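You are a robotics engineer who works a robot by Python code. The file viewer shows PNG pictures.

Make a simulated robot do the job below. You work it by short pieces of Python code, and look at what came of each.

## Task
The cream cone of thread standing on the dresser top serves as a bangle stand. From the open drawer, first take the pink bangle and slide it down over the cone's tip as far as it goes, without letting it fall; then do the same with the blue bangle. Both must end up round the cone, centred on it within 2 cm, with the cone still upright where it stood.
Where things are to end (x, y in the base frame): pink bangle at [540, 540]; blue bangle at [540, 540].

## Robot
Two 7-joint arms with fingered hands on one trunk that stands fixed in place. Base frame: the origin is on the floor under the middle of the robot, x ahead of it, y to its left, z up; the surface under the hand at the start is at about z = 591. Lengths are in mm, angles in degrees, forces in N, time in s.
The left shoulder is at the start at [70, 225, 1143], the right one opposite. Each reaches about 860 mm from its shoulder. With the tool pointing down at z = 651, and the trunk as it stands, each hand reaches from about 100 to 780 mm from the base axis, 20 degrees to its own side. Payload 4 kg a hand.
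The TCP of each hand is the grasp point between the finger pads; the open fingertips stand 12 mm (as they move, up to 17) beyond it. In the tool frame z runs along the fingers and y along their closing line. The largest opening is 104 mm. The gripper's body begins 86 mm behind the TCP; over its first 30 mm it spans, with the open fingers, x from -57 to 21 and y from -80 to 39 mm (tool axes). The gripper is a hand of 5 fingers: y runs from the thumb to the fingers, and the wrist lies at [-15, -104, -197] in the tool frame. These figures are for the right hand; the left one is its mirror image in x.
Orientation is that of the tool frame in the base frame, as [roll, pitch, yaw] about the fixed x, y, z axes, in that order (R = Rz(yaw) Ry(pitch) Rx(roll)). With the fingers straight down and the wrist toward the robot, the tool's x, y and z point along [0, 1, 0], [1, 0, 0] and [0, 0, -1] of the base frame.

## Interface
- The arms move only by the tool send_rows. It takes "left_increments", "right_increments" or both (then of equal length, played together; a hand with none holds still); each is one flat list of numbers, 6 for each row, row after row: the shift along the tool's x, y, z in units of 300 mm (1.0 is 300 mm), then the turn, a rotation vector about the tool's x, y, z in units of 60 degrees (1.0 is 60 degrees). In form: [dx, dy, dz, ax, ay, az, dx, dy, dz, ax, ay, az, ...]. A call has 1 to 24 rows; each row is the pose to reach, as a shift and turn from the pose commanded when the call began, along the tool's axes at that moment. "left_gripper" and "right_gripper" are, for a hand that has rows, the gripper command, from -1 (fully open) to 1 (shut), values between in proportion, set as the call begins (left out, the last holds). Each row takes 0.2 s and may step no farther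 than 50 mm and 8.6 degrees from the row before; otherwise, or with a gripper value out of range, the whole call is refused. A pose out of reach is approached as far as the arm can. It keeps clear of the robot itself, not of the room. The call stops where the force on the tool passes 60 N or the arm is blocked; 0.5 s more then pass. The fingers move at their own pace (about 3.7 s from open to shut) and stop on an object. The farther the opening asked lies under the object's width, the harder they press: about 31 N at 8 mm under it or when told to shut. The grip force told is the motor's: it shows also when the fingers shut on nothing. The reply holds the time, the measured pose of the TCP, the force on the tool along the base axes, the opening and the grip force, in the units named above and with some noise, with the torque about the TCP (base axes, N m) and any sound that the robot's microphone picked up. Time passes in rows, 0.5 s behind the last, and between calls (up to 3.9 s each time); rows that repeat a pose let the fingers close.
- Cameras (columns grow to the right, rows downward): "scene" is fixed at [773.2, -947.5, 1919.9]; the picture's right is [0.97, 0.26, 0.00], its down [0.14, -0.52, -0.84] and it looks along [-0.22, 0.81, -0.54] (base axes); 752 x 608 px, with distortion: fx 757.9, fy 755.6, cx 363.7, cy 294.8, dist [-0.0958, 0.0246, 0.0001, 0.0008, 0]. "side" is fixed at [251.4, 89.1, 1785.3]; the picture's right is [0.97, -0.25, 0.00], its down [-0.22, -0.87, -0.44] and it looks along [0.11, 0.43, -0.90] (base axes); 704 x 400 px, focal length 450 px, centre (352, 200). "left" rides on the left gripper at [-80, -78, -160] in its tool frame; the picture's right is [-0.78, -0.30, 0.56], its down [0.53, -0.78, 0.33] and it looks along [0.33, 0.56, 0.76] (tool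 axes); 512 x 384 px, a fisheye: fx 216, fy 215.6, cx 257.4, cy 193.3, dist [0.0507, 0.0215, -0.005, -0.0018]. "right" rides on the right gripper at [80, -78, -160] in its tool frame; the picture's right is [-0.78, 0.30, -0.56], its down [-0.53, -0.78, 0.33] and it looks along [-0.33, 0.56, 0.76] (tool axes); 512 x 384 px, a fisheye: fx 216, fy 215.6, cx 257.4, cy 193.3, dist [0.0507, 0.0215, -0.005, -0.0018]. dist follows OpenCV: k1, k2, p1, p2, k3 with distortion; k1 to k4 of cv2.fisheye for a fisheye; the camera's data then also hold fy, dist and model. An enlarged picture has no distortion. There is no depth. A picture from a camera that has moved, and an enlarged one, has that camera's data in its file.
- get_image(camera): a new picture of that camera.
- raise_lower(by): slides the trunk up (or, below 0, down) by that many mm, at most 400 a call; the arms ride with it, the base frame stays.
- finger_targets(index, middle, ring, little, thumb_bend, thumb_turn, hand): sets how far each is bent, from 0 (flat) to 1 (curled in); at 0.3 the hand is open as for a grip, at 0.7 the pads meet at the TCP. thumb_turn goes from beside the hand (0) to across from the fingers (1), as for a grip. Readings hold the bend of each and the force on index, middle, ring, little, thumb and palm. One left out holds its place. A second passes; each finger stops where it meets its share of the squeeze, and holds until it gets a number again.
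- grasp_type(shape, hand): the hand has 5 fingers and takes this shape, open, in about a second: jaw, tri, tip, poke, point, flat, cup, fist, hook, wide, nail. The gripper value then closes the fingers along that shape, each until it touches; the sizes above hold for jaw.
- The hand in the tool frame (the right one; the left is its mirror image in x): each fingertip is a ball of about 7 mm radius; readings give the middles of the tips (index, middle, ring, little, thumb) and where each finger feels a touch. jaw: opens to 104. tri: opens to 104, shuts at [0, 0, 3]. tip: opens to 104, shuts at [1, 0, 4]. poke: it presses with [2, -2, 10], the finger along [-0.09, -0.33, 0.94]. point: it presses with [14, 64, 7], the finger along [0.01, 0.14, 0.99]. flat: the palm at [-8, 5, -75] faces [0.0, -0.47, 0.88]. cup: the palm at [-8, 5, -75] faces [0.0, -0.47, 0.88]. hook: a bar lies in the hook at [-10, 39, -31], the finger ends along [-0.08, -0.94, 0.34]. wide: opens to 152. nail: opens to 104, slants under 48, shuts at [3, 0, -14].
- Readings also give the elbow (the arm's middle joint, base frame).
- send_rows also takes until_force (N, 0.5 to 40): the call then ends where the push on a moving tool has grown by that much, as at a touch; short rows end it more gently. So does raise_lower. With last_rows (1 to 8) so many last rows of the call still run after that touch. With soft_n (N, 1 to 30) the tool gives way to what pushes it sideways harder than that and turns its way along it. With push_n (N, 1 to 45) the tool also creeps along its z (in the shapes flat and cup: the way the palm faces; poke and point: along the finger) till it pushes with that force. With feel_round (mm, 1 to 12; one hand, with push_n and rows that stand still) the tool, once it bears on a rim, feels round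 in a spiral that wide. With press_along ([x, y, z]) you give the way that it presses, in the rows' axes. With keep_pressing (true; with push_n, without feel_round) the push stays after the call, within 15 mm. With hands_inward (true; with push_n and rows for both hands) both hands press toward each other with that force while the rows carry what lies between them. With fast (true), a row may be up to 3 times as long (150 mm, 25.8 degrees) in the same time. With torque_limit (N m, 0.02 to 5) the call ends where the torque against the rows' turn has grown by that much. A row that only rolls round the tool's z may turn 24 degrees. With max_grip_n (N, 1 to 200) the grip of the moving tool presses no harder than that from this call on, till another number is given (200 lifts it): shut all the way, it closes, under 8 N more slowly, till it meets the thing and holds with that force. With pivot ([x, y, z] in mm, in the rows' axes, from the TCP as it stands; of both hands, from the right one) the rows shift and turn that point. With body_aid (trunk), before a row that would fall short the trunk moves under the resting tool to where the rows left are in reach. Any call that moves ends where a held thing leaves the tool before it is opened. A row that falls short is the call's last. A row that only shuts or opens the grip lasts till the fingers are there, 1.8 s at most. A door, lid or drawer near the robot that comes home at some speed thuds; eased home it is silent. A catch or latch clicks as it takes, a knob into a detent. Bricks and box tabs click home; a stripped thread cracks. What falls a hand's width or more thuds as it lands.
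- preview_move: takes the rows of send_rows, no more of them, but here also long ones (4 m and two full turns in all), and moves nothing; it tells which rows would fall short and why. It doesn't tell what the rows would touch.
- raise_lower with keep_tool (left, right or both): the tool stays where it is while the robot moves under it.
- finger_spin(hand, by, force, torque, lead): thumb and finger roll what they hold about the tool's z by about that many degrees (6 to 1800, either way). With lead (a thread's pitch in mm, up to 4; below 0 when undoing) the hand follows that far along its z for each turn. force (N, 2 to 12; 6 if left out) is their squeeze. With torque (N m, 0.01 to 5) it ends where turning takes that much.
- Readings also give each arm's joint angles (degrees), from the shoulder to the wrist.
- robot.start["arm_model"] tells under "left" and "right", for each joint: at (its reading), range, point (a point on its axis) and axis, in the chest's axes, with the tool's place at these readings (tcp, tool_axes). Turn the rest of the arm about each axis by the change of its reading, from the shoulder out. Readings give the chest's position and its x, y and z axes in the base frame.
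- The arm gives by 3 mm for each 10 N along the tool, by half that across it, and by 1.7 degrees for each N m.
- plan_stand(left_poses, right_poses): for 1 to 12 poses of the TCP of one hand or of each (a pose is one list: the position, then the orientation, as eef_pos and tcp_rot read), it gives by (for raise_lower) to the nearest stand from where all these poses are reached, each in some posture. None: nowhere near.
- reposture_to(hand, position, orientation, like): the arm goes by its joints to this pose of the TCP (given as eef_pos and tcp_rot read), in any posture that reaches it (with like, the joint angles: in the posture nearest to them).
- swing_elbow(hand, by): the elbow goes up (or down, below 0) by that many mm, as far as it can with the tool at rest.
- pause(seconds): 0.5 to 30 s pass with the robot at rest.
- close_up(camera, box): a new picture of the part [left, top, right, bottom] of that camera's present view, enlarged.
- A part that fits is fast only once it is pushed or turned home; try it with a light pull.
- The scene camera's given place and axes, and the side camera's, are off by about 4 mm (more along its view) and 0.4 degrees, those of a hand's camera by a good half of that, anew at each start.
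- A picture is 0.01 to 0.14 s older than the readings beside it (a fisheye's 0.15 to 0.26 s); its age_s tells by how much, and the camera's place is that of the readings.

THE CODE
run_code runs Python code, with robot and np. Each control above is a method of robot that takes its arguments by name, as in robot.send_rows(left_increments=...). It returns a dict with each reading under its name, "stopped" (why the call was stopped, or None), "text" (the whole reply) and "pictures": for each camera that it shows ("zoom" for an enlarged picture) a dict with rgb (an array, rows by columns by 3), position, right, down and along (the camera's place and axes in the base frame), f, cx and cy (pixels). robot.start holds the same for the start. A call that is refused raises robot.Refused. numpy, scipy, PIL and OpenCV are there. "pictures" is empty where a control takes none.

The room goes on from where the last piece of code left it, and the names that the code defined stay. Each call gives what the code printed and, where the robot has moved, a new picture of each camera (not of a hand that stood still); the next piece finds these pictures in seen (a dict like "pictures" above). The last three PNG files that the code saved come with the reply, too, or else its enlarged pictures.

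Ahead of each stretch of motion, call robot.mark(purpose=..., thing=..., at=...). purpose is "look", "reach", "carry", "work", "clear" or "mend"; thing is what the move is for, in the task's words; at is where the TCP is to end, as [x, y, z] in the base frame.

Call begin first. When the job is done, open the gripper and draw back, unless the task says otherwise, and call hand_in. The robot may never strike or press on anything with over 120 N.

Request:
begin()

```text
The code runs in /workdir/runs/start0.
time_s: 0.0
left_eef_pos: [362.9, 403.4, 1240.5]
left_tcp_rot: [-180.0, 0.0, 90.0]
left_contact_force: [-1.1, -0.2, -0.6]
left_moment: [-0.02, 0.0, 0.01]
left_gripper_width: 104.0
left_grip_force: 0.0
left_shape: jaw
left_bend: [0.3, 0.3, 0.3, 0.3, 0.3, 0.97]
left_finger forces: [0.1, 0.0, 0.1, 0.0, 0.0, 0.0]
left_fingertips: [[-6.3, 58.3, 2.9], [11.4, 58.4, 3.2], [28.6, 60.3, 0.0], [43.4, 56.5, -19.8], [0.0, -59.2, 1.8]]
left_joint angles: [28.2, 111.7, 15.8, 110.0, 112.2, -88.4, 24.4]
left_elbow: [27.2, 531.4, 1263.3]
right_eef_pos: [511.7, 52.5, 1185.3]
right_tcp_rot: [-179.9, 0.0, 90.1]
right_contact_force: [0.9, 0.0, -0.4]
right_moment: [-0.01, 0.0, 0.01]
right_gripper_width: 103.8
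right_grip_force: 0.0
right_shape: jaw
right_bend: [0.3, 0.3, 0.3, 0.3, 0.3, 0.97]
right_finger forces: [0.1, 0.0, 0.1, 0.1, 0.0, 0.0]
right_fingertips: [[5.9, 57.7, 3.2], [-10.8, 58.4, 4.7], [-28.3, 58.7, 0.9], [-43.4, 56.2, -19.1], [-0.3, -59.5, 2.4]]
right_joint angles: [117.3, 9.0, -79.6, 87.5, -100.0, 98.3, -103.0]
right_elbow: [360.0, -256.9, 1296.0]
trunk travel left (down, up): [-638.0, 302.0]
chest position: [-0.4, 0.1, 1142.2]
chest axes: [[1.0, 0.0002, -0.0001], [-0.0002, 1.0, -0.0002], [0.0001, 0.0002, 1.0]]
at 0 s; pictures: scene, right, left, side
```

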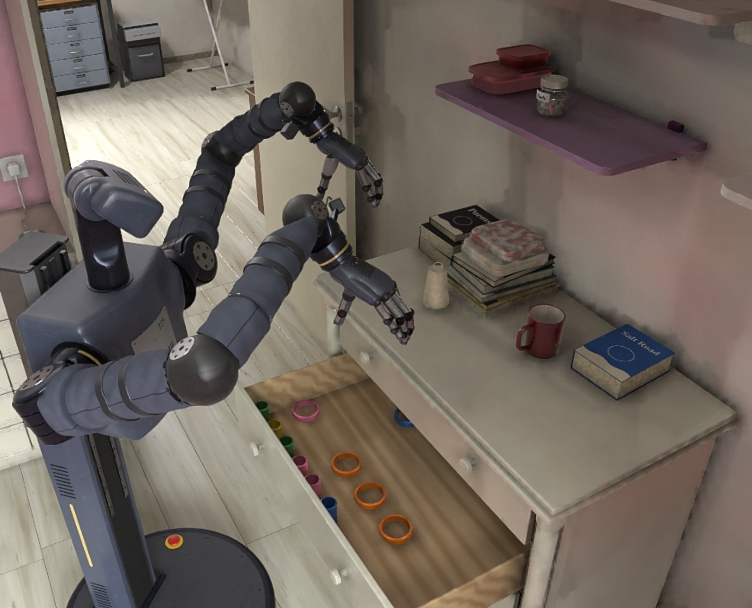

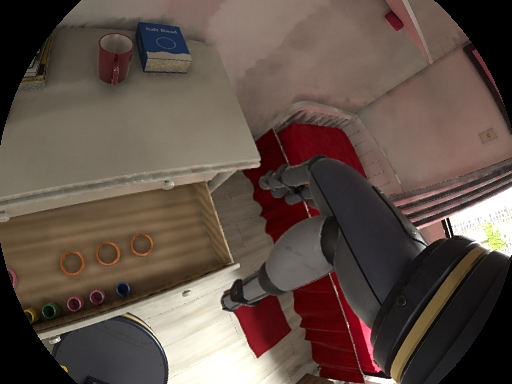

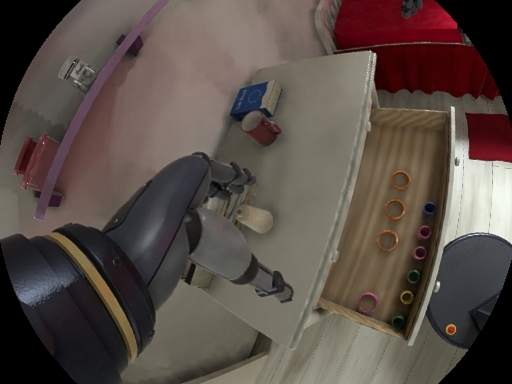

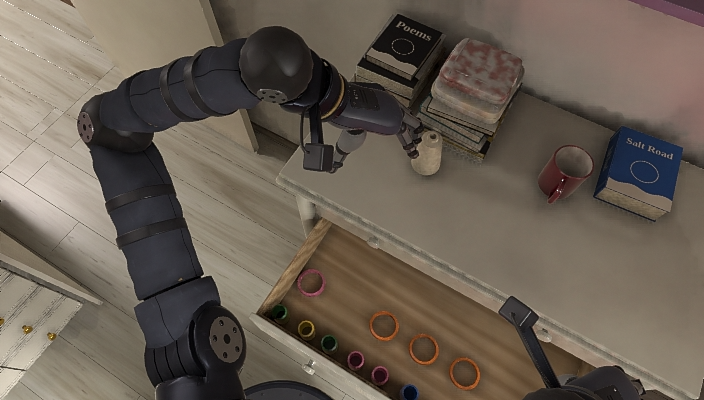

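```python
from PIL import Image
import cv2, json
print(robot.start.keys())
for k,v in robot.start['pictures'].items():
    print(k, {a:(b if a!='rgb' else b.shape) for a,b in v.items()})
print(json.dumps(robot.start['arm_model'],default=str))
Z={}
def zoom(name,cam,box):
    r=robot.close_up(camera=cam,box=box)
    p=r['pictures']['zoom']; Z[name]=p
    Image.fromarray(p['rgb']).save(name+'.png')
    print(name,{a:(b if a!='rgb' else b.shape) for a,b in p.items()})
    return p
zoom('sc1','scene',[230,340,450,520])
zoom('sd1','side',[240,200,460,400])
zoom('sc2','scene',[380,230,500,330])
```

```text
dict_keys(['stopped', 'text', 'time_s', 'left_eef_pos', 'left_tcp_rot', 'left_contact_force', 'left_moment', 'left_gripper_width', 'left_grip_force', 'left_shape', 'left_bend', 'left_finger forces', 'left_fingertips', 'left_joint angles', 'left_elbow', 'right_eef_pos', 'right_tcp_rot', 'right_contact_force', 'right_moment', 'right_gripper_width', 'right_grip_force', 'right_shape', 'right_bend', 'right_finger forces', 'right_fingertips', 'right_joint angles', 'right_elbow', 'trunk travel left (down, up)', 'chest position', 'chest axes', 'pictures', 'arm_model'])
scene {'position': array([ 773.2, -947.5, 1919.9]), 'right': array([0.9652, 0.2616, 0.    ]), 'down': array([ 0.1418, -0.523 , -0.8404]), 'along': array([-0.2199,  0.8112, -0.5419]), 'f': 757.9, 'cx': 363.7, 'cy': 294.8, 'fy': 755.6, 'dist': array([-0.0958,  0.0246,  0.0001,  0.0008,  0.    ]), 'model': 'radial', 'age_s': 0.041, 'rgb': (608, 752, 3)}
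right {'position': array([ 433.7,  132.8, 1346.5]), 'right': array([ 0.2956, -0.7767,  0.5562]), 'down': array([-0.7769, -0.5342, -0.3331]), 'along': array([ 0.5559, -0.3336, -0.7614]), 'f': 216.0, 'cx': 257.4, 'cy': 193.3, 'fy': 215.6, 'dist': array([ 0.0507,  0.0215, -0.005 , -0.0018]), 'model': 'fisheye', 'age_s': 0.226, 'rgb': (384, 512, 3)}
left {'position': array([ 284.5,  323.2, 1399.1]), 'right': array([-0.2966, -0.7755, -0.5574]), 'down': array([-0.7766,  0.5356, -0.3318]), 'along': array([ 0.5558,  0.3344, -0.7611]), 'f': 216.0, 'cx': 257.4, 'cy': 193.3, 'fy': 215.6, 'dist': array([ 0.0507,  0.0215, -0.005 , -0.0018]), 'model': 'fisheye', 'age_s': 0.178, 'rgb': (384, 512, 3)}
side {'position': array([ 251.4,   89.1, 1785.3]), 'right': array([ 0.9692, -0.2464,  0.    ]), 'down': array([-0.2209, -0.8687, -0.4435]), 'along': array([ 0.1093,  0.4298, -0.8963]), 'f': 449.5, 'cx': 352.0, 'cy': 200.0, 'age_s': 0.039, 'rgb': (400, 704, 3)}
{"left": {"at": [28.24, 111.67, 15.82, 110.02, 112.24, -88.44, 24.39], "range": [[-66.0, 170.0], [-23.0, 147.0], [-147.0, 147.0], [2.0, 144.0], [-164.0, 164.0], [-115.0, 115.0], [-172.0, 172.0]], "point": [[69.8, 154.8, 0.1], [69.8, 224.8, 0.1], [52.5, 316.8, 32.3], [26.7, 529.4, 121.1], [102.2, 505.2, 184.0], [258.9, 418.2, 295.0], [292.0, 418.2, 251.0]], "axis": [[0.0, -1.0, -0.0002], [0.8809, -0.0001, 0.4733], [0.1748, -0.9293, -0.3254], [0.6634, 0.3554, -0.6585], [-0.7435, 0.4128, -0.5262], [-0.3296, -0.9108, -0.2488], [-0.6019, -0.0004, 0.7986]], "slides": [false, false, false, false, false, false, false], "tcp": [363.3, 403.3, 97.7], "tool_axes": [[-0.0002, 1.0, 0.0003], [1.0, 0.0002, 0.0001], [0.0001, 0.0003, -1.0]]}, "right": {"at": [117.33, 9.02, -79.59, 87.52, -100.01, 98.34, -103.05], "range": [[-66.0, 170.0], [-23.0, 147.0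], [-147.0, 147.0], [2.0, 144.0], [-164.0, 164.0], [-115.0, 115.0], [-172.0, 172.0]], "point": [[69.8, -155.2, 0.0], [69.8, -225.2, 0.0], [156.7, -240.8, 44.9], [360.4, -257.6, 154.3], [387.0, -165.9, 188.1], [406.4, 37.2, 240.9], [439.5, 37.2, 197.0]], "axis": [[0.0, -1.0, -0.0002], [0.4592, 0.0002, -0.8883], [0.8774, -0.1568, 0.4535], [-0.4768, -0.1786, 0.8607], [0.0919, 0.9637, 0.2508], [-0.778, 0.2267, -0.586], [0.6016, 0.0, -0.7988]], "slides": [false, false, false, false, false, false, false], "tcp": [510.8, 52.2, 43.7], "tool_axes": [[0.0008, 1.0, 0.0006], [1.0, -0.0008, -0.0002], [-0.0002, 0.0006, -1.0]]}}
sc1 {'position': array([ 773.2, -947.5, 1919.9]), 'right': array([0.9652, 0.2616, 0.    ]), 'down': array([ 0.1418, -0.523 , -0.8404]), 'along': array([-0.2199,  0.8112, -0.5419]), 'f': 2505.5, 'cx': 455.7, 'cy': -150.0, 'age_s': 0.041, 'rgb': (605, 752, 3)}
sd1 {'position': array([ 251.4,   89.1, 1785.3]), 'right': array([ 0.9692, -0.2464,  0.    ]), 'down': array([-0.2209, -0.8687, -0.4435]), 'along': array([ 0.1093,  0.4298, -0.8963]), 'f': 899.0, 'cx': 356.0, 'cy': 0.0, 'age_s': 0.039, 'rgb': (400, 704, 3)}
sc2 {'position': array([ 773.2, -947.5, 1919.9]), 'right': array([0.9652, 0.2616, 0.    ]), 'down': array([ 0.1418, -0.523 , -0.8404]), 'along': array([-0.2199,  0.8112, -0.5419]), 'f': 4559.4, 'cx': -84.5, 'cy': 392.2, 'age_s': 0.041, 'rgb': (605, 752, 3)}
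at 0 s; pictures: sc1.png, sd1.png, sc2.png
```

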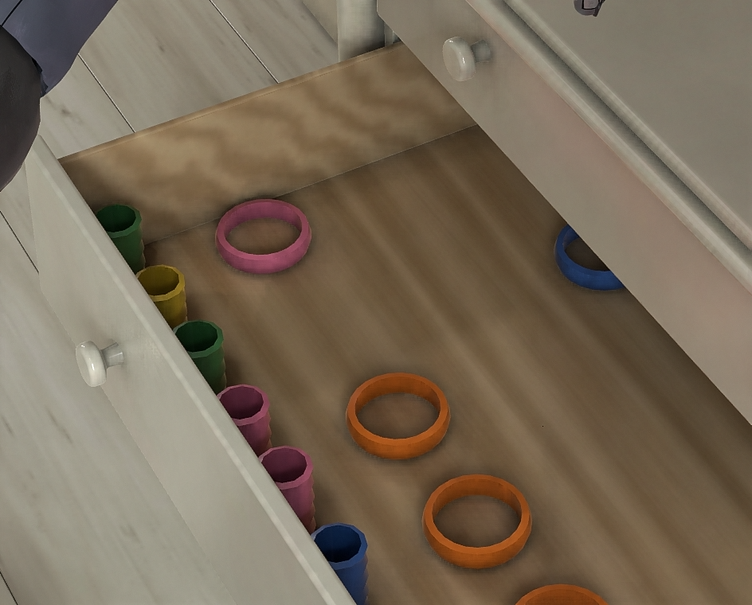

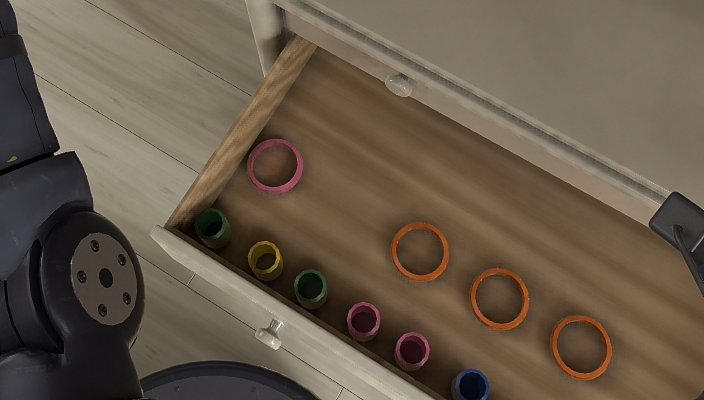

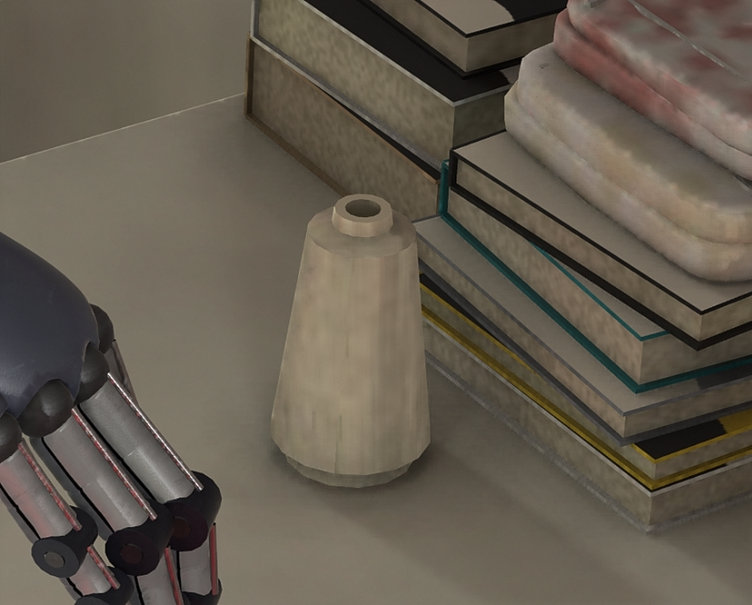

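```python
from scipy.spatial.transform import Rotation as Rot
from scipy.optimize import least_squares
np.set_printoptions(precision=1,suppress=True,linewidth=160)
def camR(p): return np.array([p['right'],p['down'],p['along']],float)
def proj(p,X):
    X=np.atleast_2d(np.array(X,float)); c=(X-p['position'])@camR(p).T
    fy=p.get('fy',p['f']); m=p.get('model')
    if m=='fisheye':
        r=np.hypot(c[:,0],c[:,1]); th=np.arctan2(r,c[:,2]); k=p['dist']
        td=th*(1+k[0]*th**2+k[1]*th**4+k[2]*th**6+k[3]*th**8)
        x=c[:,0]/np.maximum(r,1e-9)*td; y=c[:,1]/np.maximum(r,1e-9)*td
    else:
        x=c[:,0]/c[:,2]; y=c[:,1]/c[:,2]
        if m=='radial':
            k1,k2,p1,p2,k3=p['dist']; r2=x*x+y*y; g=1+k1*r2+k2*r2**2+k3*r2**3
            x,y=x*g+2*p1*x*y+p2*(r2+2*x*x), y*g+p1*(r2+2*y*y)+2*p2*x*y
    return np.c_[p['f']*x+p['cx'],fy*y+p['cy']]
def ray(p,uv):
    fy=p.get('fy',p['f']); m=p.get('model')
    K=np.array([[p['f'],0,p['cx']],[0,fy,p['cy']],[0,0,1.]])
    if m=='fisheye':
        x=(uv[0]-p['cx'])/p['f']; y=(uv[1]-p['cy'])/fy; td=np.hypot(x,y); k=p['dist']; th=td
        for i in range(30): th=td/(1+k[0]*th**2+k[1]*th**4+k[2]*th**6+k[3]*th**8)
        d=np.array([np.sin(th)*x/td,np.sin(th)*y/td,np.cos(th)])
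    elif m=='radial':
        q=cv2.undistortPoints(np.array([[uv]],float),K,np.array(p['dist'],float))[0,0]; d=np.array([q[0],q[1],1])
    else: d=np.array([(uv[0]-p['cx'])/p['f'],(uv[1]-p['cy'])/fy,1])
    d=d@camR(p); return np.array(p['position'],float),d/np.linalg.norm(d)
def onz(p,uv,z):
    o,d=ray(p,uv); return o+d*(z-o[2])/d[2]
def tri(*obs):
    A=np.zeros((3,3));b=np.zeros(3);R=[]
    for p,uv in obs:
        o,d=ray(p,uv); M=np.eye(3)-np.outer(d,d); A+=M;b+=M@o;R.append((o,M))
    X=np.linalg.solve(A,b); return X,[round(float(np.linalg.norm(M@(X-o))),1) for o,M in R]
print('pink',tri((Z['sc1'],(263.5,236)),(Z['sd1'],(275,166))))
print('or1',tri((Z['sc1'],(398.5,416)),(Z['sd1'],(420.5,251.5))))
print('or2',tri((Z['sc1'],(477,521.5)),(Z['sd1'],(499.5,298.5))))
print('knob',tri((Z['sc1'],(456,59)),(Z['sd1'],(397,88))))
print('knob2',tri((Z['sc1'],(89,364)),(Z['sd1'],(268,341))))
zoom('L1','left',[300,220,460,350])
zoom('L2','left',[200,170,320,260])
zoom('R1','right',[0,160,260,350])
```

```text
pink (array([233.8, 445. , 601.1]), [5.9, 5.9])
or1 (array([391.3, 287.5, 601.6]), [4.6, 4.6])
or2 (array([471.4, 206.8, 601.7]), [4.1, 4.1])
knob (array([392.8, 437.4, 812.2]), [5.4, 5.4])
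knob2 (array([183.1, 222.9, 661.3]), [5.5, 5.5])
L1 {'position': array([ 284.5,  323.2, 1399.1]), 'right': array([-0.3, -0.8, -0.6]), 'down': array([-0.8,  0.5, -0.3]), 'along': array([ 0.6,  0.3, -0.8]), 'f': 379.8, 'cx': -76.3, 'cy': 4.1, 'age_s': 0.178, 'rgb': (512, 512, 3)}
L2 {'position': array([ 284.5,  323.2, 1399.1]), 'right': array([-0.3, -0.8, -0.6]), 'down': array([-0.8,  0.5, -0.3]), 'along': array([ 0.6,  0.3, -0.8]), 'f': 876.5, 'cx': 244.1, 'cy': 161.6, 'age_s': 0.178, 'rgb': (512, 512, 3)}
R1 {'position': array([ 433.7,  132.8, 1346.5]), 'right': array([ 0.3, -0.8,  0.6]), 'down': array([-0.8, -0.5, -0.3]), 'along': array([ 0.6, -0.3, -0.8]), 'f': 212.9, 'cx': 456.5, 'cy': 55.2, 'age_s': 0.226, 'rgb': (512, 512, 3)}
at 0 s; pictures: L1.png, L2.png, R1.png
```

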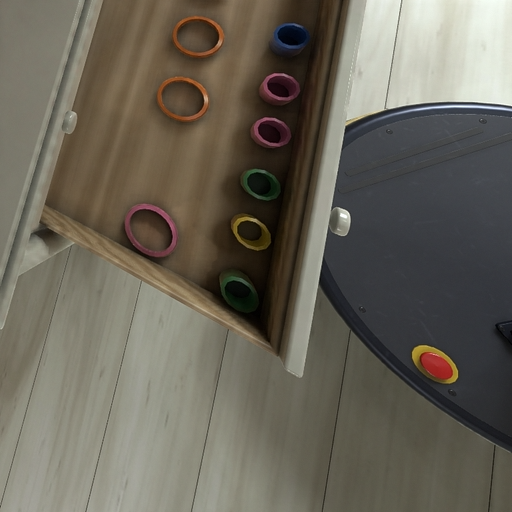

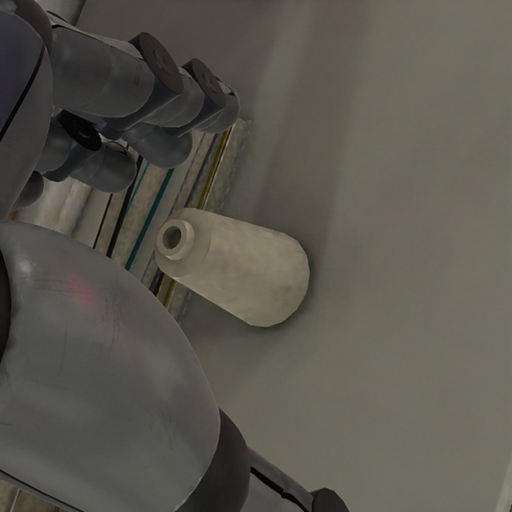

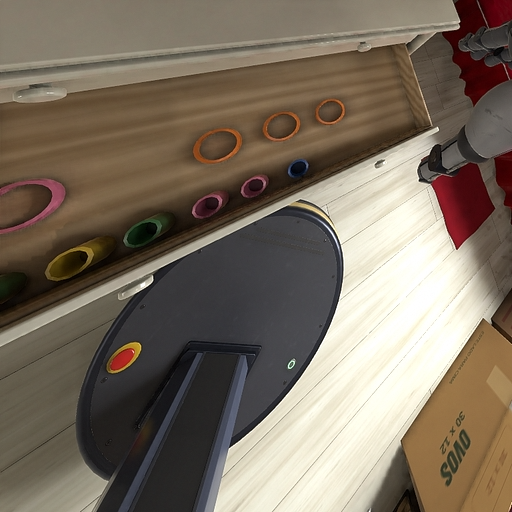

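```python
zoom('sc_pink','scene',[240,370,365,470])
zoom('sc_blue','scene',[330,340,455,440])
zoom('sd_pink','side',[245,255,362,322])
```

```text
sc_pink {'position': array([ 773.2, -947.5, 1919.9]), 'right': array([1. , 0.3, 0. ]), 'down': array([ 0.1, -0.5, -0.8]), 'along': array([-0.2,  0.8, -0.5]), 'f': 4516.7, 'cx': 743.8, 'cy': -450.0, 'age_s': 0.041, 'rgb': (605, 752, 3)}
sc_blue {'position': array([ 773.2, -947.5, 1919.9]), 'right': array([1. , 0.3, 0. ]), 'down': array([ 0.1, -0.5, -0.8]), 'along': array([-0.2,  0.8, -0.5]), 'f': 4540.7, 'cx': 202.8, 'cy': -271.6, 'age_s': 0.041, 'rgb': (605, 752, 3)}
sd_pink {'position': array([ 251.4,   89.1, 1785.3]), 'right': array([ 1. , -0.2,  0. ]), 'down': array([-0.2, -0.9, -0.4]), 'along': array([ 0.1,  0.4, -0.9]), 'f': 2683.5, 'cx': 641.6, 'cy': -328.4, 'age_s': 0.039, 'rgb': (400, 704, 3)}
at 0 s; pictures: sc_pink.png, sc_blue.png, sd_pink.png
```

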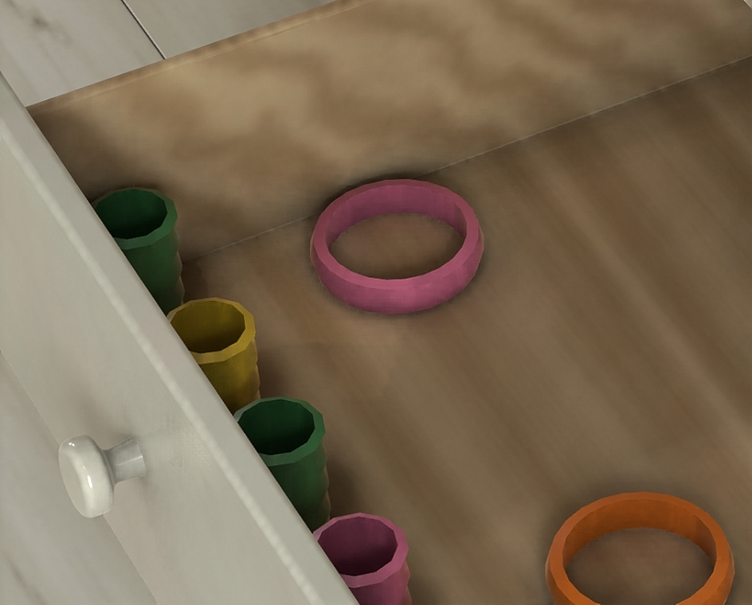

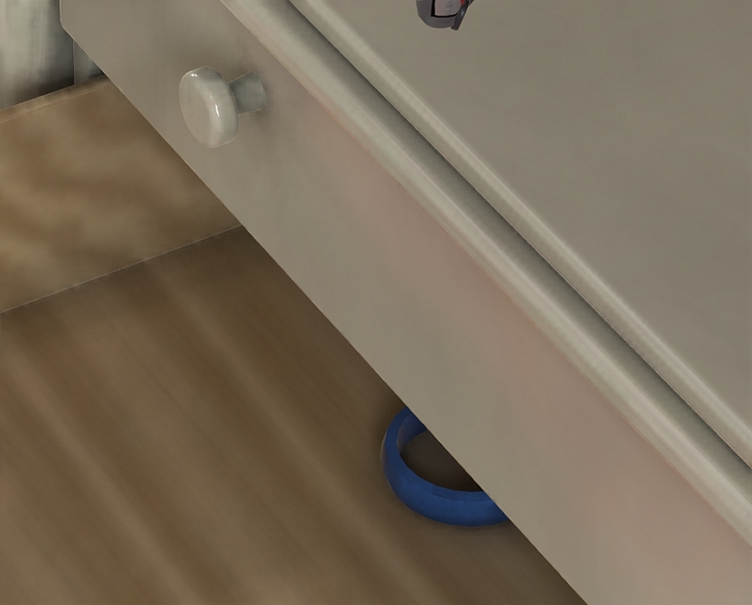

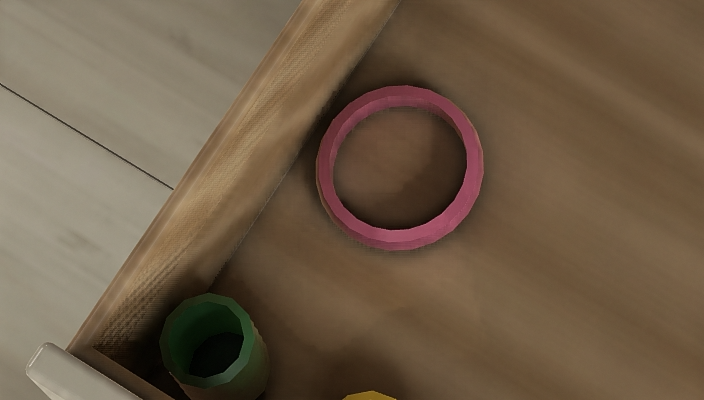

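```python
zoom('sd_cone','side',[375,120,492,187])
zoom('sd_corner','side',[265,170,405,260])
zoom('sc_right','scene',[420,430,640,608])
```

```text
sd_cone {'position': array([ 251.4,   89.1, 1785.3]), 'right': array([ 1. , -0.2,  0. ]), 'down': array([-0.2, -0.9, -0.4]), 'along': array([ 0.1,  0.4, -0.9]), 'f': 2683.5, 'cx': -134.6, 'cy': 477.6, 'age_s': 0.039, 'rgb': (400, 704, 3)}
sd_corner {'position': array([ 251.4,   89.1, 1785.3]), 'right': array([ 1. , -0.2,  0. ]), 'down': array([-0.2, -0.9, -0.4]), 'along': array([ 0.1,  0.4, -0.9]), 'f': 1997.7, 'cx': 427.6, 'cy': 133.3, 'age_s': 0.039, 'rgb': (400, 704, 3)}
sc_right {'position': array([ 773.2, -947.5, 1919.9]), 'right': array([1. , 0.3, 0. ]), 'down': array([ 0.1, -0.5, -0.8]), 'along': array([-0.2,  0.8, -0.5]), 'f': 2454.6, 'cx': -175.4, 'cy': -440.7, 'age_s': 0.041, 'rgb': (605, 752, 3)}
at 0 s; pictures: sd_cone.png, sd_corner.png, sc_right.png
```

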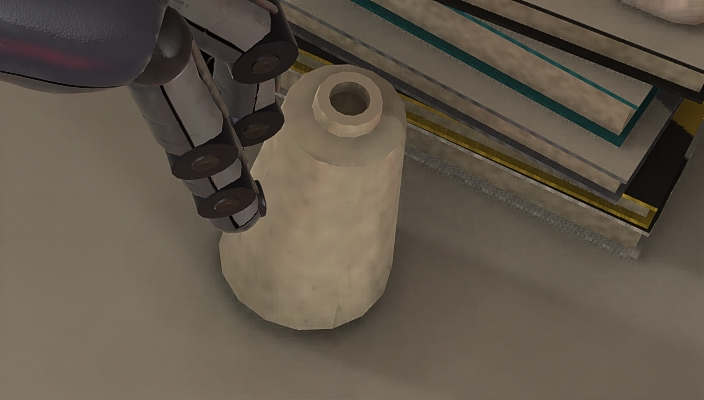

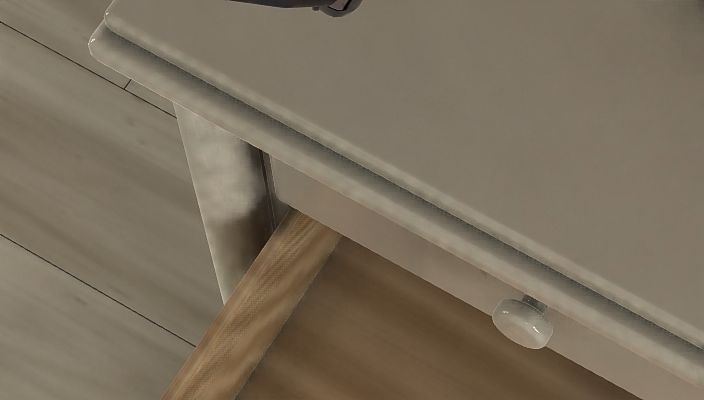

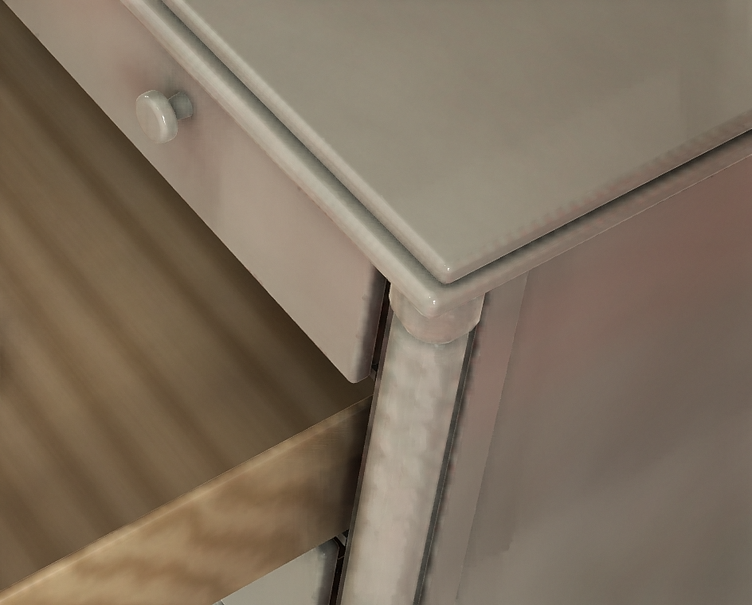

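```python
zoom('sc_corner','scene',[295,255,420,355])
zoom('L3','left',[340,270,420,350])
zoom('R2','right',[150,140,270,300])
```

```text
sc_corner {'position': array([ 773.2, -947.5, 1919.9]), 'right': array([1. , 0.3, 0. ]), 'down': array([ 0.1, -0.5, -0.8]), 'along': array([-0.2,  0.8, -0.5]), 'f': 4553.3, 'cx': 413.5, 'cy': 241.1, 'age_s': 0.041, 'rgb': (605, 752, 3)}
L3 {'position': array([ 284.5,  323.2, 1399.1]), 'right': array([-0.3, -0.8, -0.6]), 'down': array([-0.8,  0.5, -0.3]), 'along': array([ 0.6,  0.3, -0.8]), 'f': 765.9, 'cx': -317.6, 'cy': -292.1, 'age_s': 0.178, 'rgb': (512, 512, 3)}
R2 {'position': array([ 433.7,  132.8, 1346.5]), 'right': array([ 0.3, -0.8,  0.6]), 'down': array([-0.8, -0.5, -0.3]), 'along': array([ 0.6, -0.3, -0.8]), 'f': 606.3, 'cx': 411.6, 'cy': 164.0, 'age_s': 0.226, 'rgb': (512, 512, 3)}
at 0 s; pictures: sc_corner.png, L3.png, R2.png
```

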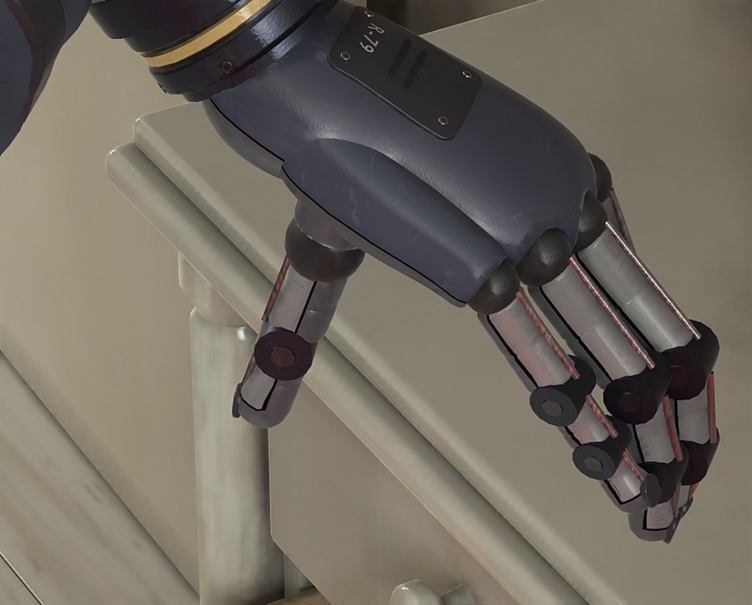

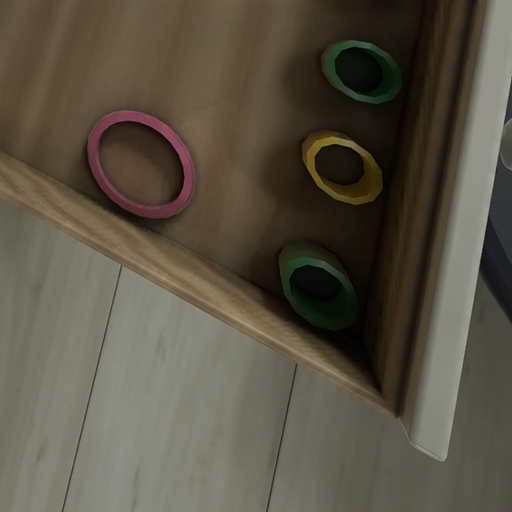

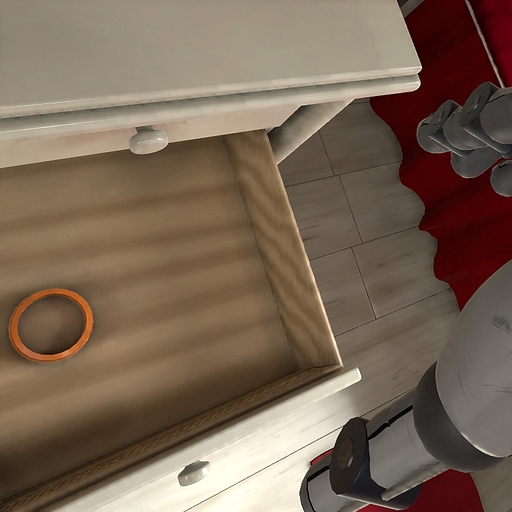

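```python
zoom('L4','left',[275,240,375,355])
zoom('L5','left',[350,40,470,200])
zoom('R3','right',[40,220,170,330])
```

```text
L4 {'position': array([ 284.5,  323.2, 1399.1]), 'right': array([-0.3, -0.8, -0.6]), 'down': array([-0.8,  0.5, -0.3]), 'along': array([ 0.6,  0.3, -0.8]), 'f': 669.2, 'cx': -11.2, 'cy': -147.4, 'age_s': 0.178, 'rgb': (512, 512, 3)}
L5 {'position': array([ 284.5,  323.2, 1399.1]), 'right': array([-0.3, -0.8, -0.6]), 'down': array([-0.8,  0.5, -0.3]), 'along': array([ 0.6,  0.3, -0.8]), 'f': 234.1, 'cx': 9.8, 'cy': 501.9, 'age_s': 0.178, 'rgb': (512, 512, 3)}
R3 {'position': array([ 433.7,  132.8, 1346.5]), 'right': array([ 0.3, -0.8,  0.6]), 'down': array([-0.8, -0.5, -0.3]), 'along': array([ 0.6, -0.3, -0.8]), 'f': 412.4, 'cx': 687.6, 'cy': 12.3, 'age_s': 0.226, 'rgb': (512, 512, 3)}
at 0 s; pictures: L4.png, L5.png, R3.png
```

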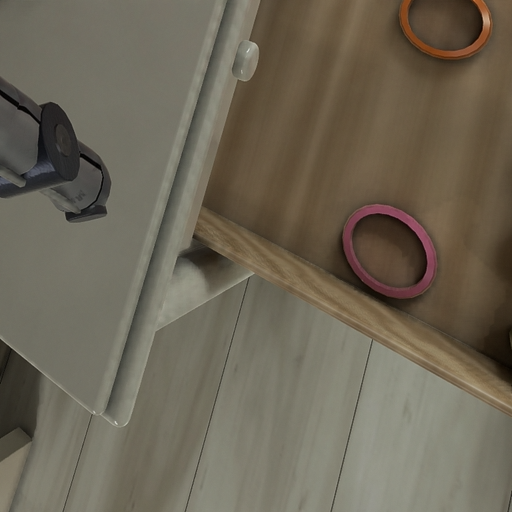

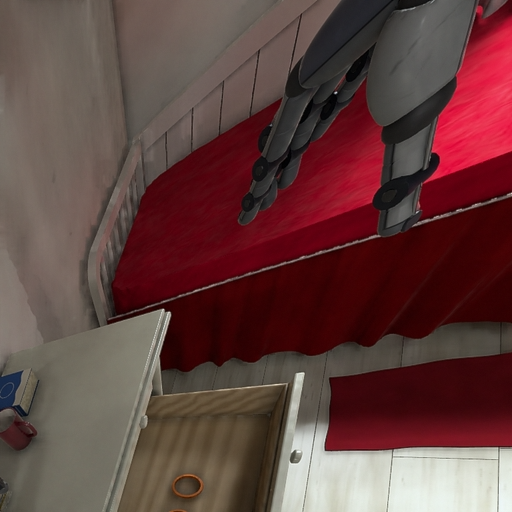

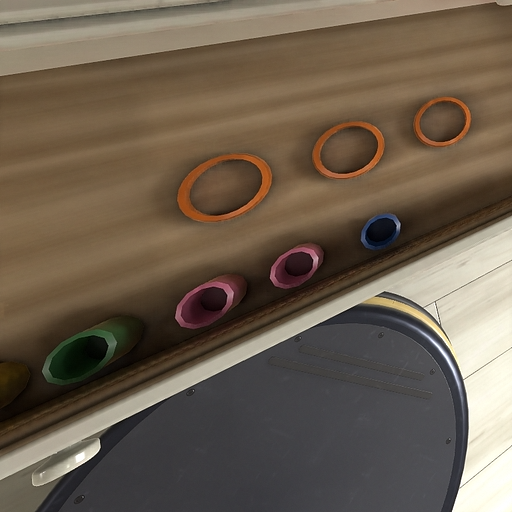

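```python
def camof(n): return {'sc':'scene','sd':'side'}.get(n[:2]) or {'L':'left','R':'right'}[n[0]]
OBS={
'cone':[('sc2',(362.5,208)),('sd_cone',(348.5,98.5)),('L2',(172,237))],
'pink':[('sc_pink',(396.5,233)),('sd_pink',(400,163)),('L3',(140.5,164.5))],
'or1':[('sc1',(398.5,409)),('sd1',(421,250.5)),('L1',(182.5,99)),('R3',(224,188))],
'or2':[('sc1',(477,513)),('sd1',(500.5,298)),('L1',(198,37)),('R3',(348.5,150.5))],
'g1':[('sc_pink',(134.5,217)),('sd_pink',(205.5,340)),('L3',(319,291))],
'y':[('sc_pink',(211.5,330)),('sd1',(264.5,257.5)),('L3',(342.5,169.5))],
'g2':[('sc_pink',(279.5,430)),('sd1',(310,286)),('L3',(362,71.5)),('R3',(79,357))],
'p1':[('sc_pink',(361.5,549)),('sd1',(363.5,318.5)),('L1',(270.5,132.5)),('R3',(205,305))],
'b':[('sc1',(340,543.5)),('L1',(290,37.5)),('R3',(380,232))],
'cornerL':[('sc_corner',(137,121)),('sd_corner',(107,15)),('L4',(95,411))],
'cornerL2':[('sc_corner',(111,153)),('sd_corner',(92,40)),('L4',(117,424))],
'cornerR':[('sc_right',(449,270)),('R2',(418,68)),('L5',(163,311))],
'knobR':[('sc_right',(156,117)),('R2',(149,143))],
'knobL':[('sc_blue',(208,107)),('sd_corner',(522,324)),('L4',(246,61))],
'knobD':[('sc_pink',(85,476)),('sd1',(269,339)),('L1',(341,221)),('R3',(66,462))],
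}
cams=['scene','side','left','right']
names=list(OBS)
X0=np.array([tri(*[(Z[z],uv) for z,uv in OBS[n]])[0] for n in names])
def corr(p,c):
    q=dict(p); R=Rot.from_rotvec(np.radians(c[3:])).as_matrix()
    q['position']=np.array(p['position'])+c[:3]
    for k in('right','down','along'): q[k]=R@np.array(p[k])
    return q
def res(v):
    C=v[:24].reshape(4,6); X=v[24:].reshape(-1,3); r=[]
    for i,n in enumerate(names):
        for z,uv in OBS[n]:
            p=corr(Z[z],C[cams.index(camof(z))]); o,d=ray(p,uv); e=(X[i]-o); e=e-d*(e@d)
            r+=list(e/(0.7 if n[:4] not in('corn','knob') else 1.5))
    for j in range(4):
        s=1 if j<2 else .6
        r+=list(C[j,:3]/(3*s))+list(C[j,3:]/(0.3*s))
    r+=list((X[0,:2]-[540,540])/2.0)
    ix=names.index
    r+=[(X[ix('pink'),2]-X[ix('or1'),2])/1,(X[ix('or2'),2]-X[ix('or1'),2])/.3,(X[ix('cornerL'),2]-X[ix('cornerR'),2])/1]
    for n in('y','g2','p1','b'): r.append((X[ix(n),2]-X[ix('g1'),2])/.3)
    return np.array(r)
s=least_squares(res,np.r_[np.zeros(24),X0.ravel()])
C=s.x[:24].reshape(4,6); X=s.x[24:].reshape(-1,3)
print(np.round(C,2).tolist(), s.cost)
for n,x,x0 in zip(names,X,X0): print(n,x,x0)
P=dict(zip(names,X))
d=P['cornerR']-P['cornerL']; print(np.degrees(np.arctan2(d[1],d[0])))
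def zc(n): return corr(Z[n],C[cams.index(camof(n))])
```

```text
[[-0.87, -0.92, 1.2, -0.17, 0.15, 0.16], [3.22, 0.6, -5.7, -0.11, 0.04, -0.23], [-1.06, -1.01, 3.91, -0.15, -0.08, 0.07], [1.83, -0.02, -2.29, -0.04, -0.27, -0.17]] 26.301504458642178
cone [ 538.   541.4 1033.6] [ 540.7  548.4 1030.2]
pink [232.9 436.7 611.8] [234.3 441.  612.6]
or1 [388.5 281.4 611.4] [388.1 284.9 611.3]
or2 [468.  201.3 611.4] [467.8 204.8 610.9]
g1 [141.1 370.2 656. ] [142.7 374.  657.8]
y [197.3 314.2 656.1] [198.8 318.3 656.9]
g2 [243.8 267.7 656. ] [243.7 270.4 658.7]
p1 [296.6 215.3 656. ] [296.3 218.3 657. ]
b [398.7 113.4 656. ] [399.  116.9 656.7]
cornerL [223.3 603.5 918. ] [224.1 608.7 917. ]
cornerL2 [212.5 599.4 903.4] [213.2 604.9 901.9]
cornerR [852.1 -25.7 917.9] [854.3 -23.4 914.6]
knobR [680.6 142.9 816. ] [682.8 146.5 814.1]
knobL [392.9 431.4 815.2] [394.3 436.1 814.1]
knobD [182.7 220.2 660.7] [182.9 222.8 664.1]
-45.019454634925395
at 0 s; pictures: none, as the robot has not moved
```

```python
U=np.array([1,1,0])/2**.5; V=np.array([-1,1,0])/2**.5; W=np.array([0,0,1.])
D=np.array([U,V,W])  # base->dresser
def uvz(X): return np.array(X)@D.T
def xyz(q): return np.array(q,float)@D
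def onpl(p,uv,n,c):
    o,d=ray(p,uv); return o+d*(c-o@n)/(d@n)
for n in P: print(n,uvz(P[n]))
def line3(obsA,obsB,dirv):
    # line with known direction from points on it in several pictures
    A=[];b=[]
    for p,uv in obsA+obsB:
        o,d=ray(p,uv); n=np.cross(d,dirv); n/=np.linalg.norm(n); A.append(n); b.append(n@o)
    A.append(dirv);b.append(0); A=np.array(A);b=np.array(b)
    x=np.linalg.lstsq(A,b,rcond=None)[0]; return uvz(x),A@x-b
print('wall-floor',line3([(zc('sc_pink'),(200,257)),(zc('sc_pink'),(740,61))],[(zc('sd_pink'),(225,270)),(zc('sd_pink'),(402,0)),(zc('sd_corner'),(341,238))],U))
print('wall-top outer',line3([(zc('sc_pink'),(30,105)),(zc('sc_pink'),(335,1))],[(zc('sd_pink'),(68,347)),(zc('sd_pink'),(300,0)),(zc('L3'),(0,194)),(zc('L3'),(395,417))],U))
print('upper drawer bottom',line3([(zc('sc_blue'),(243,226)),(zc('sc_blue'),(586,603)),(zc('sc_right'),(348,380))],[(zc('sd_corner'),(341,236)),(zc('sd_corner'),(640,398)),(zc('R2'),(0,167)),(zc('R3'),(0,76))],V))
print('molding',line3([(zc('sc_corner'),(109,175))],[(zc('sd_corner'),(175,102)),(zc('L4'),(159,322))],V))
print('drawer front corner',tri((zc('sd_pink'),(48,346)),(zc('L3'),(414,447))), uvz(tri((zc('sd_pink'),(48,346)),(zc('L3'),(414,447)))[0]))
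print('drawer front corner R',uvz(tri((zc('R2'),(357,368)),(zc('L5'),(296,373)))[0]))
# overlay rings
def ring(c,r,z,n=72):
    a=np.linspace(0,2*np.pi,n+1); return np.c_[c[0]+r*np.cos(a),c[1]+r*np.sin(a),np.full(n+1,z)]
def overlay(p,lines,name,box=None,sc=3,pts=[]):
    im=p['rgb']; box=box or [0,0,im.shape[1],im.shape[0]]
    im=cv2.resize(im[box[1]:box[3],box[0]:box[2]],None,fx=sc,fy=sc,interpolation=cv2.INTER_CUBIC).copy()
    cols=[(0,255,0),(255,255,0),(0,255,255),(255,0,0),(255,255,255)]
    for i,L in enumerate(lines):
        q=((proj(p,L)-box[:2]+.5)*sc-.5)
        cv2.polylines(im,[np.int32(q*16)],False,cols[i%5],1,cv2.LINE_AA,4)
    for X_ in pts:
        q=((proj(p,X_)[0]-box[:2]+.5)*sc-.5); cv2.circle(im,tuple(int(a) for a in q),3,(255,0,0),-1)
    Image.fromarray(im).save(name+'.png')
c=P['pink']
overlay(zc('sc_pink'),[ring(c,30,611),ring(c,36.5,602),ring(c,30,593)],'o1',[290,160,510,330])
overlay(zc('sd_pink'),[ring(c,30,611),ring(c,36.5,602),ring(c,30,593)],'o2',[290,70,510,270])
cb=onz(zc('sc_blue'),(474,443),611); print('blue',cb,uvz(cb))
overlay(zc('sc_blue'),[ring(cb,30,611),ring(cb,36.5,602),ring(cb,30,593)],'o3',[360,370,580,540])
```

```text
cone [ 763.3    2.4 1033.6]
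pink [473.5 144.2 611.8]
or1 [473.7 -75.8 611.4]
or2 [ 473.3 -188.6  611.4]
g1 [361.5 162.  656. ]
y [361.7  82.7 656.1]
g2 [361.7  16.9 656. ]
p1 [361.9 -57.5 656. ]
b [ 362.1 -201.7  656. ]
cornerL [584.6 268.9 918. ]
cornerL2 [574.1 273.6 903.4]
cornerR [ 584.3 -620.7  917.9]
knobR [ 582.2 -380.2  816. ]
knobL [582.8  27.2 815.2]
knobD [284.9  26.6 660.7]
wall-floor (array([ -0. , 188.6, 596.3]), array([ 0.4, -0.4, -0.4,  0.1,  0.4, -0. ]))
wall-top outer (array([ -0. , 196.4, 703.9]), array([ 0.2, -0.3,  0.4,  1.5, -1.3, -0.5, -0. ]))
upper drawer bottom (array([607.5,   0. , 733.6]), array([-0.1, -0.1,  0.1,  1.5,  0.6, -1.5, -0.6,  0. ]))
molding (array([568.7,   0. , 897.6]), array([ 0. , -0.1,  0.1,  0. ]))
drawer front corner (array([ 87.2, 365.4, 732.1]), [1.2, 1.2]) [320.1 196.7 732.1]
drawer front corner R [ 320.9 -546.6  738.5]
blue [493.8 489.9 611. ] [695.6  -2.7 611. ]
at 0 s; pictures: o1.png, o2.png, o3.png
```

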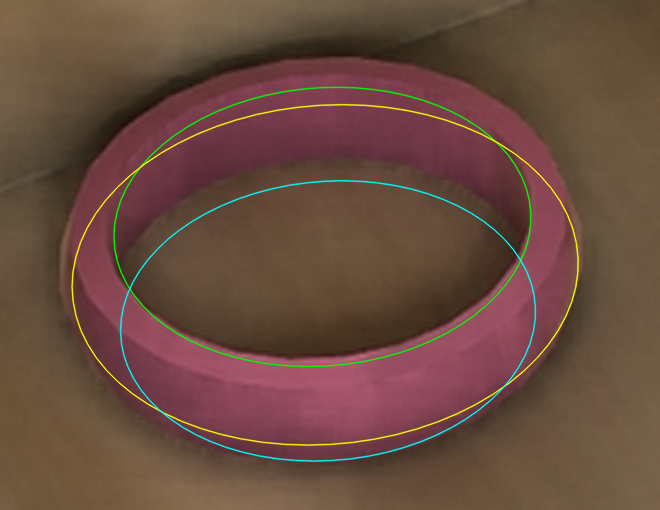

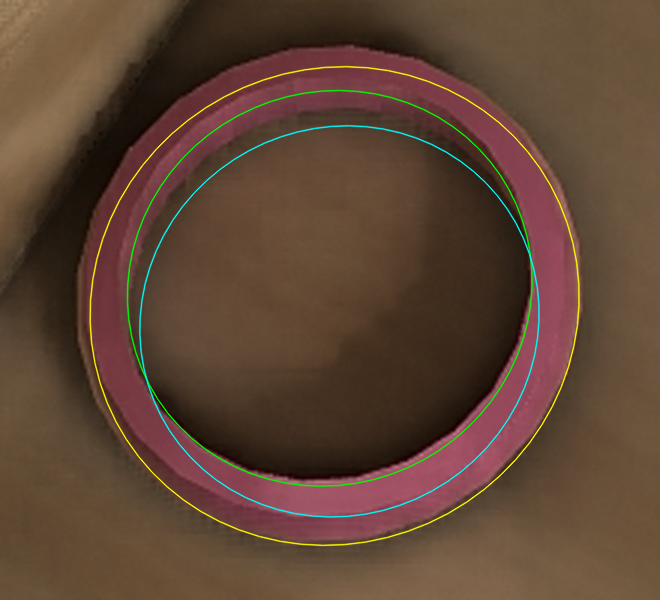

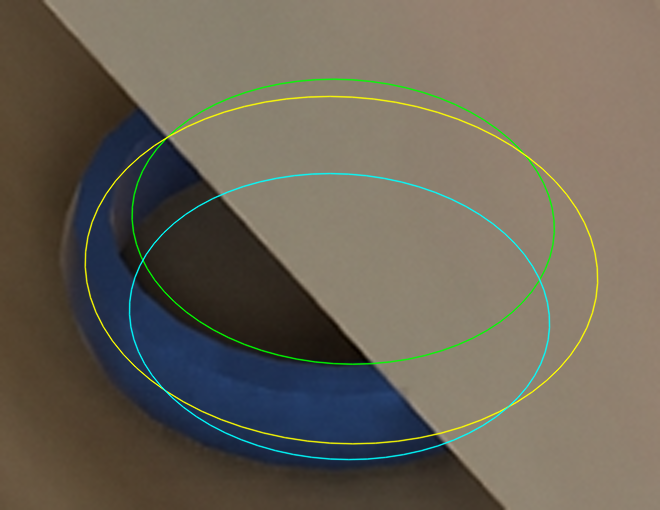

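```python
cc=P['cone']
def circ_fit(p,pts,c):
    # radius and z of a horizontal circle about c through picture points
    f=lambda v:[np.linalg.norm(onz(p,uv,v[1])[:2]-c[:2])-v[0] for uv in pts]
    s=least_squares(f,[25,980]); return s.x,np.array(f(s.x))
print('base thread',circ_fit(zc('sc2'),[(271,420),(276,445),(302,465),(335,474),(368,474),(398,467),(423,451),(431,435)],cc))
print('base thread',circ_fit(zc('sd_cone'),[(219,250),(222,275),(240,302),(267,321),(301,330),(335,328),(364,315),(385,292),(394,262)],cc))
print('top thread',circ_fit(zc('sc2'),[(306,228),(315,243),(335,254),(362,258),(390,255),(410,245),(416,232)],cc))
print('top thread',circ_fit(zc('sd_cone'),[(284,105),(300,75),(405,100),(403,140),(380,160),(345,166),(310,157)],cc))
print('foot',circ_fit(zc('sc2'),[(288,462),(305,477),(330,486),(360,488),(390,484),(410,470)],cc))
print('tip',circ_fit(zc('sc2'),[(334,207),(392,210),(363,223),(363,193)],cc))
for nm,a,b in [('book0 bottom',(648,531),(637,259)),('yellow top',(655,478),(657,211)),('grey top',(626,413),(624,185)),('teal top',(643,339),(634,112))]:
    x,e=tri((zc('sc2'),a),(zc('sd_cone'),b)); print(nm,uvz(x),e)
print('grey left',uvz(onz(zc('sc2'),(413,222),975)),'teal left',uvz(onz(zc('sc2'),(443,163),1000)),'black left',uvz(onz(zc('sc2'),(453,151),1020)), 'yellow', uvz(onz(zc('sc2'),(421,275),950)))
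overlay(zc('sc2'),[ring(cc,11.3,1033.6),ring(cc,21.7,1024),ring(cc,31.8,932),ring(cc,27,918)],'o1',[240,170,470,510],sc=2)
zoom('handL','scene',[290,100,400,215])
zoom('handL2','side',[280,50,450,185])
```

```text
base thread (array([ 31.5, 931.8]), array([-0.1, -0. ,  0.5,  0.4, -0.3, -0.5, -0.3,  0.3]))
base thread (array([ 32.2, 932.5]), array([-0.6,  0.1,  0.1,  0.1, -0.1,  0. ,  0. ,  0. ,  0.3]))
top thread (array([106. , 954.2]), array([ 12. ,  -0.1,  -9.1, -11.6,  -7.3,   2.6,  13.5]))
top thread (array([  21.1, 1024. ]), array([-0.5, -0. ,  0.2,  0.2, -0.1, -0.3,  0.5]))
foot (array([ 26.2, 921.8]), array([-0.7, -0.4, -0.2, -0.3,  1. ,  0.5]))
tip (array([  11.2, 1033.4]), array([-0.2,  0. ,  0.1,  0.1]))
book0 bottom [ 829.6 -103.2  923.7] [0.3, 0.3]
yellow top [ 833.7 -101.4  947.2] [1.6, 1.6]
grey top [825.  -87.9 970. ] [1.3, 1.3]
teal top [836.6 -79.8 995.2] [1.3, 1.3]
grey left [833.   63.2 975. ] teal left [ 844.8   61.5 1000. ] black left [ 832.6   39.6 1020. ] yellow [836.9  60.7 950. ]
handL {'position': array([ 773.2, -947.5, 1919.9]), 'right': array([1. , 0.3, 0. ]), 'down': array([ 0.1, -0.5, -0.8]), 'along': array([-0.2,  0.8, -0.5]), 'f': 3931.7, 'cx': 474.0, 'cy': 1021.2, 'age_s': 0.041, 'rgb': (605, 752, 3)}
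handL2 {'position': array([ 251.4,   89.1, 1785.3]), 'right': array([ 1. , -0.2,  0. ]), 'down': array([-0.2, -0.9, -0.4]), 'along': array([ 0.1,  0.4, -0.9]), 'f': 1331.8, 'cx': 313.5, 'cy': 444.4, 'age_s': 0.039, 'rgb': (400, 704, 3)}
at 0 s; pictures: o1.png, handL.png, handL2.png
```

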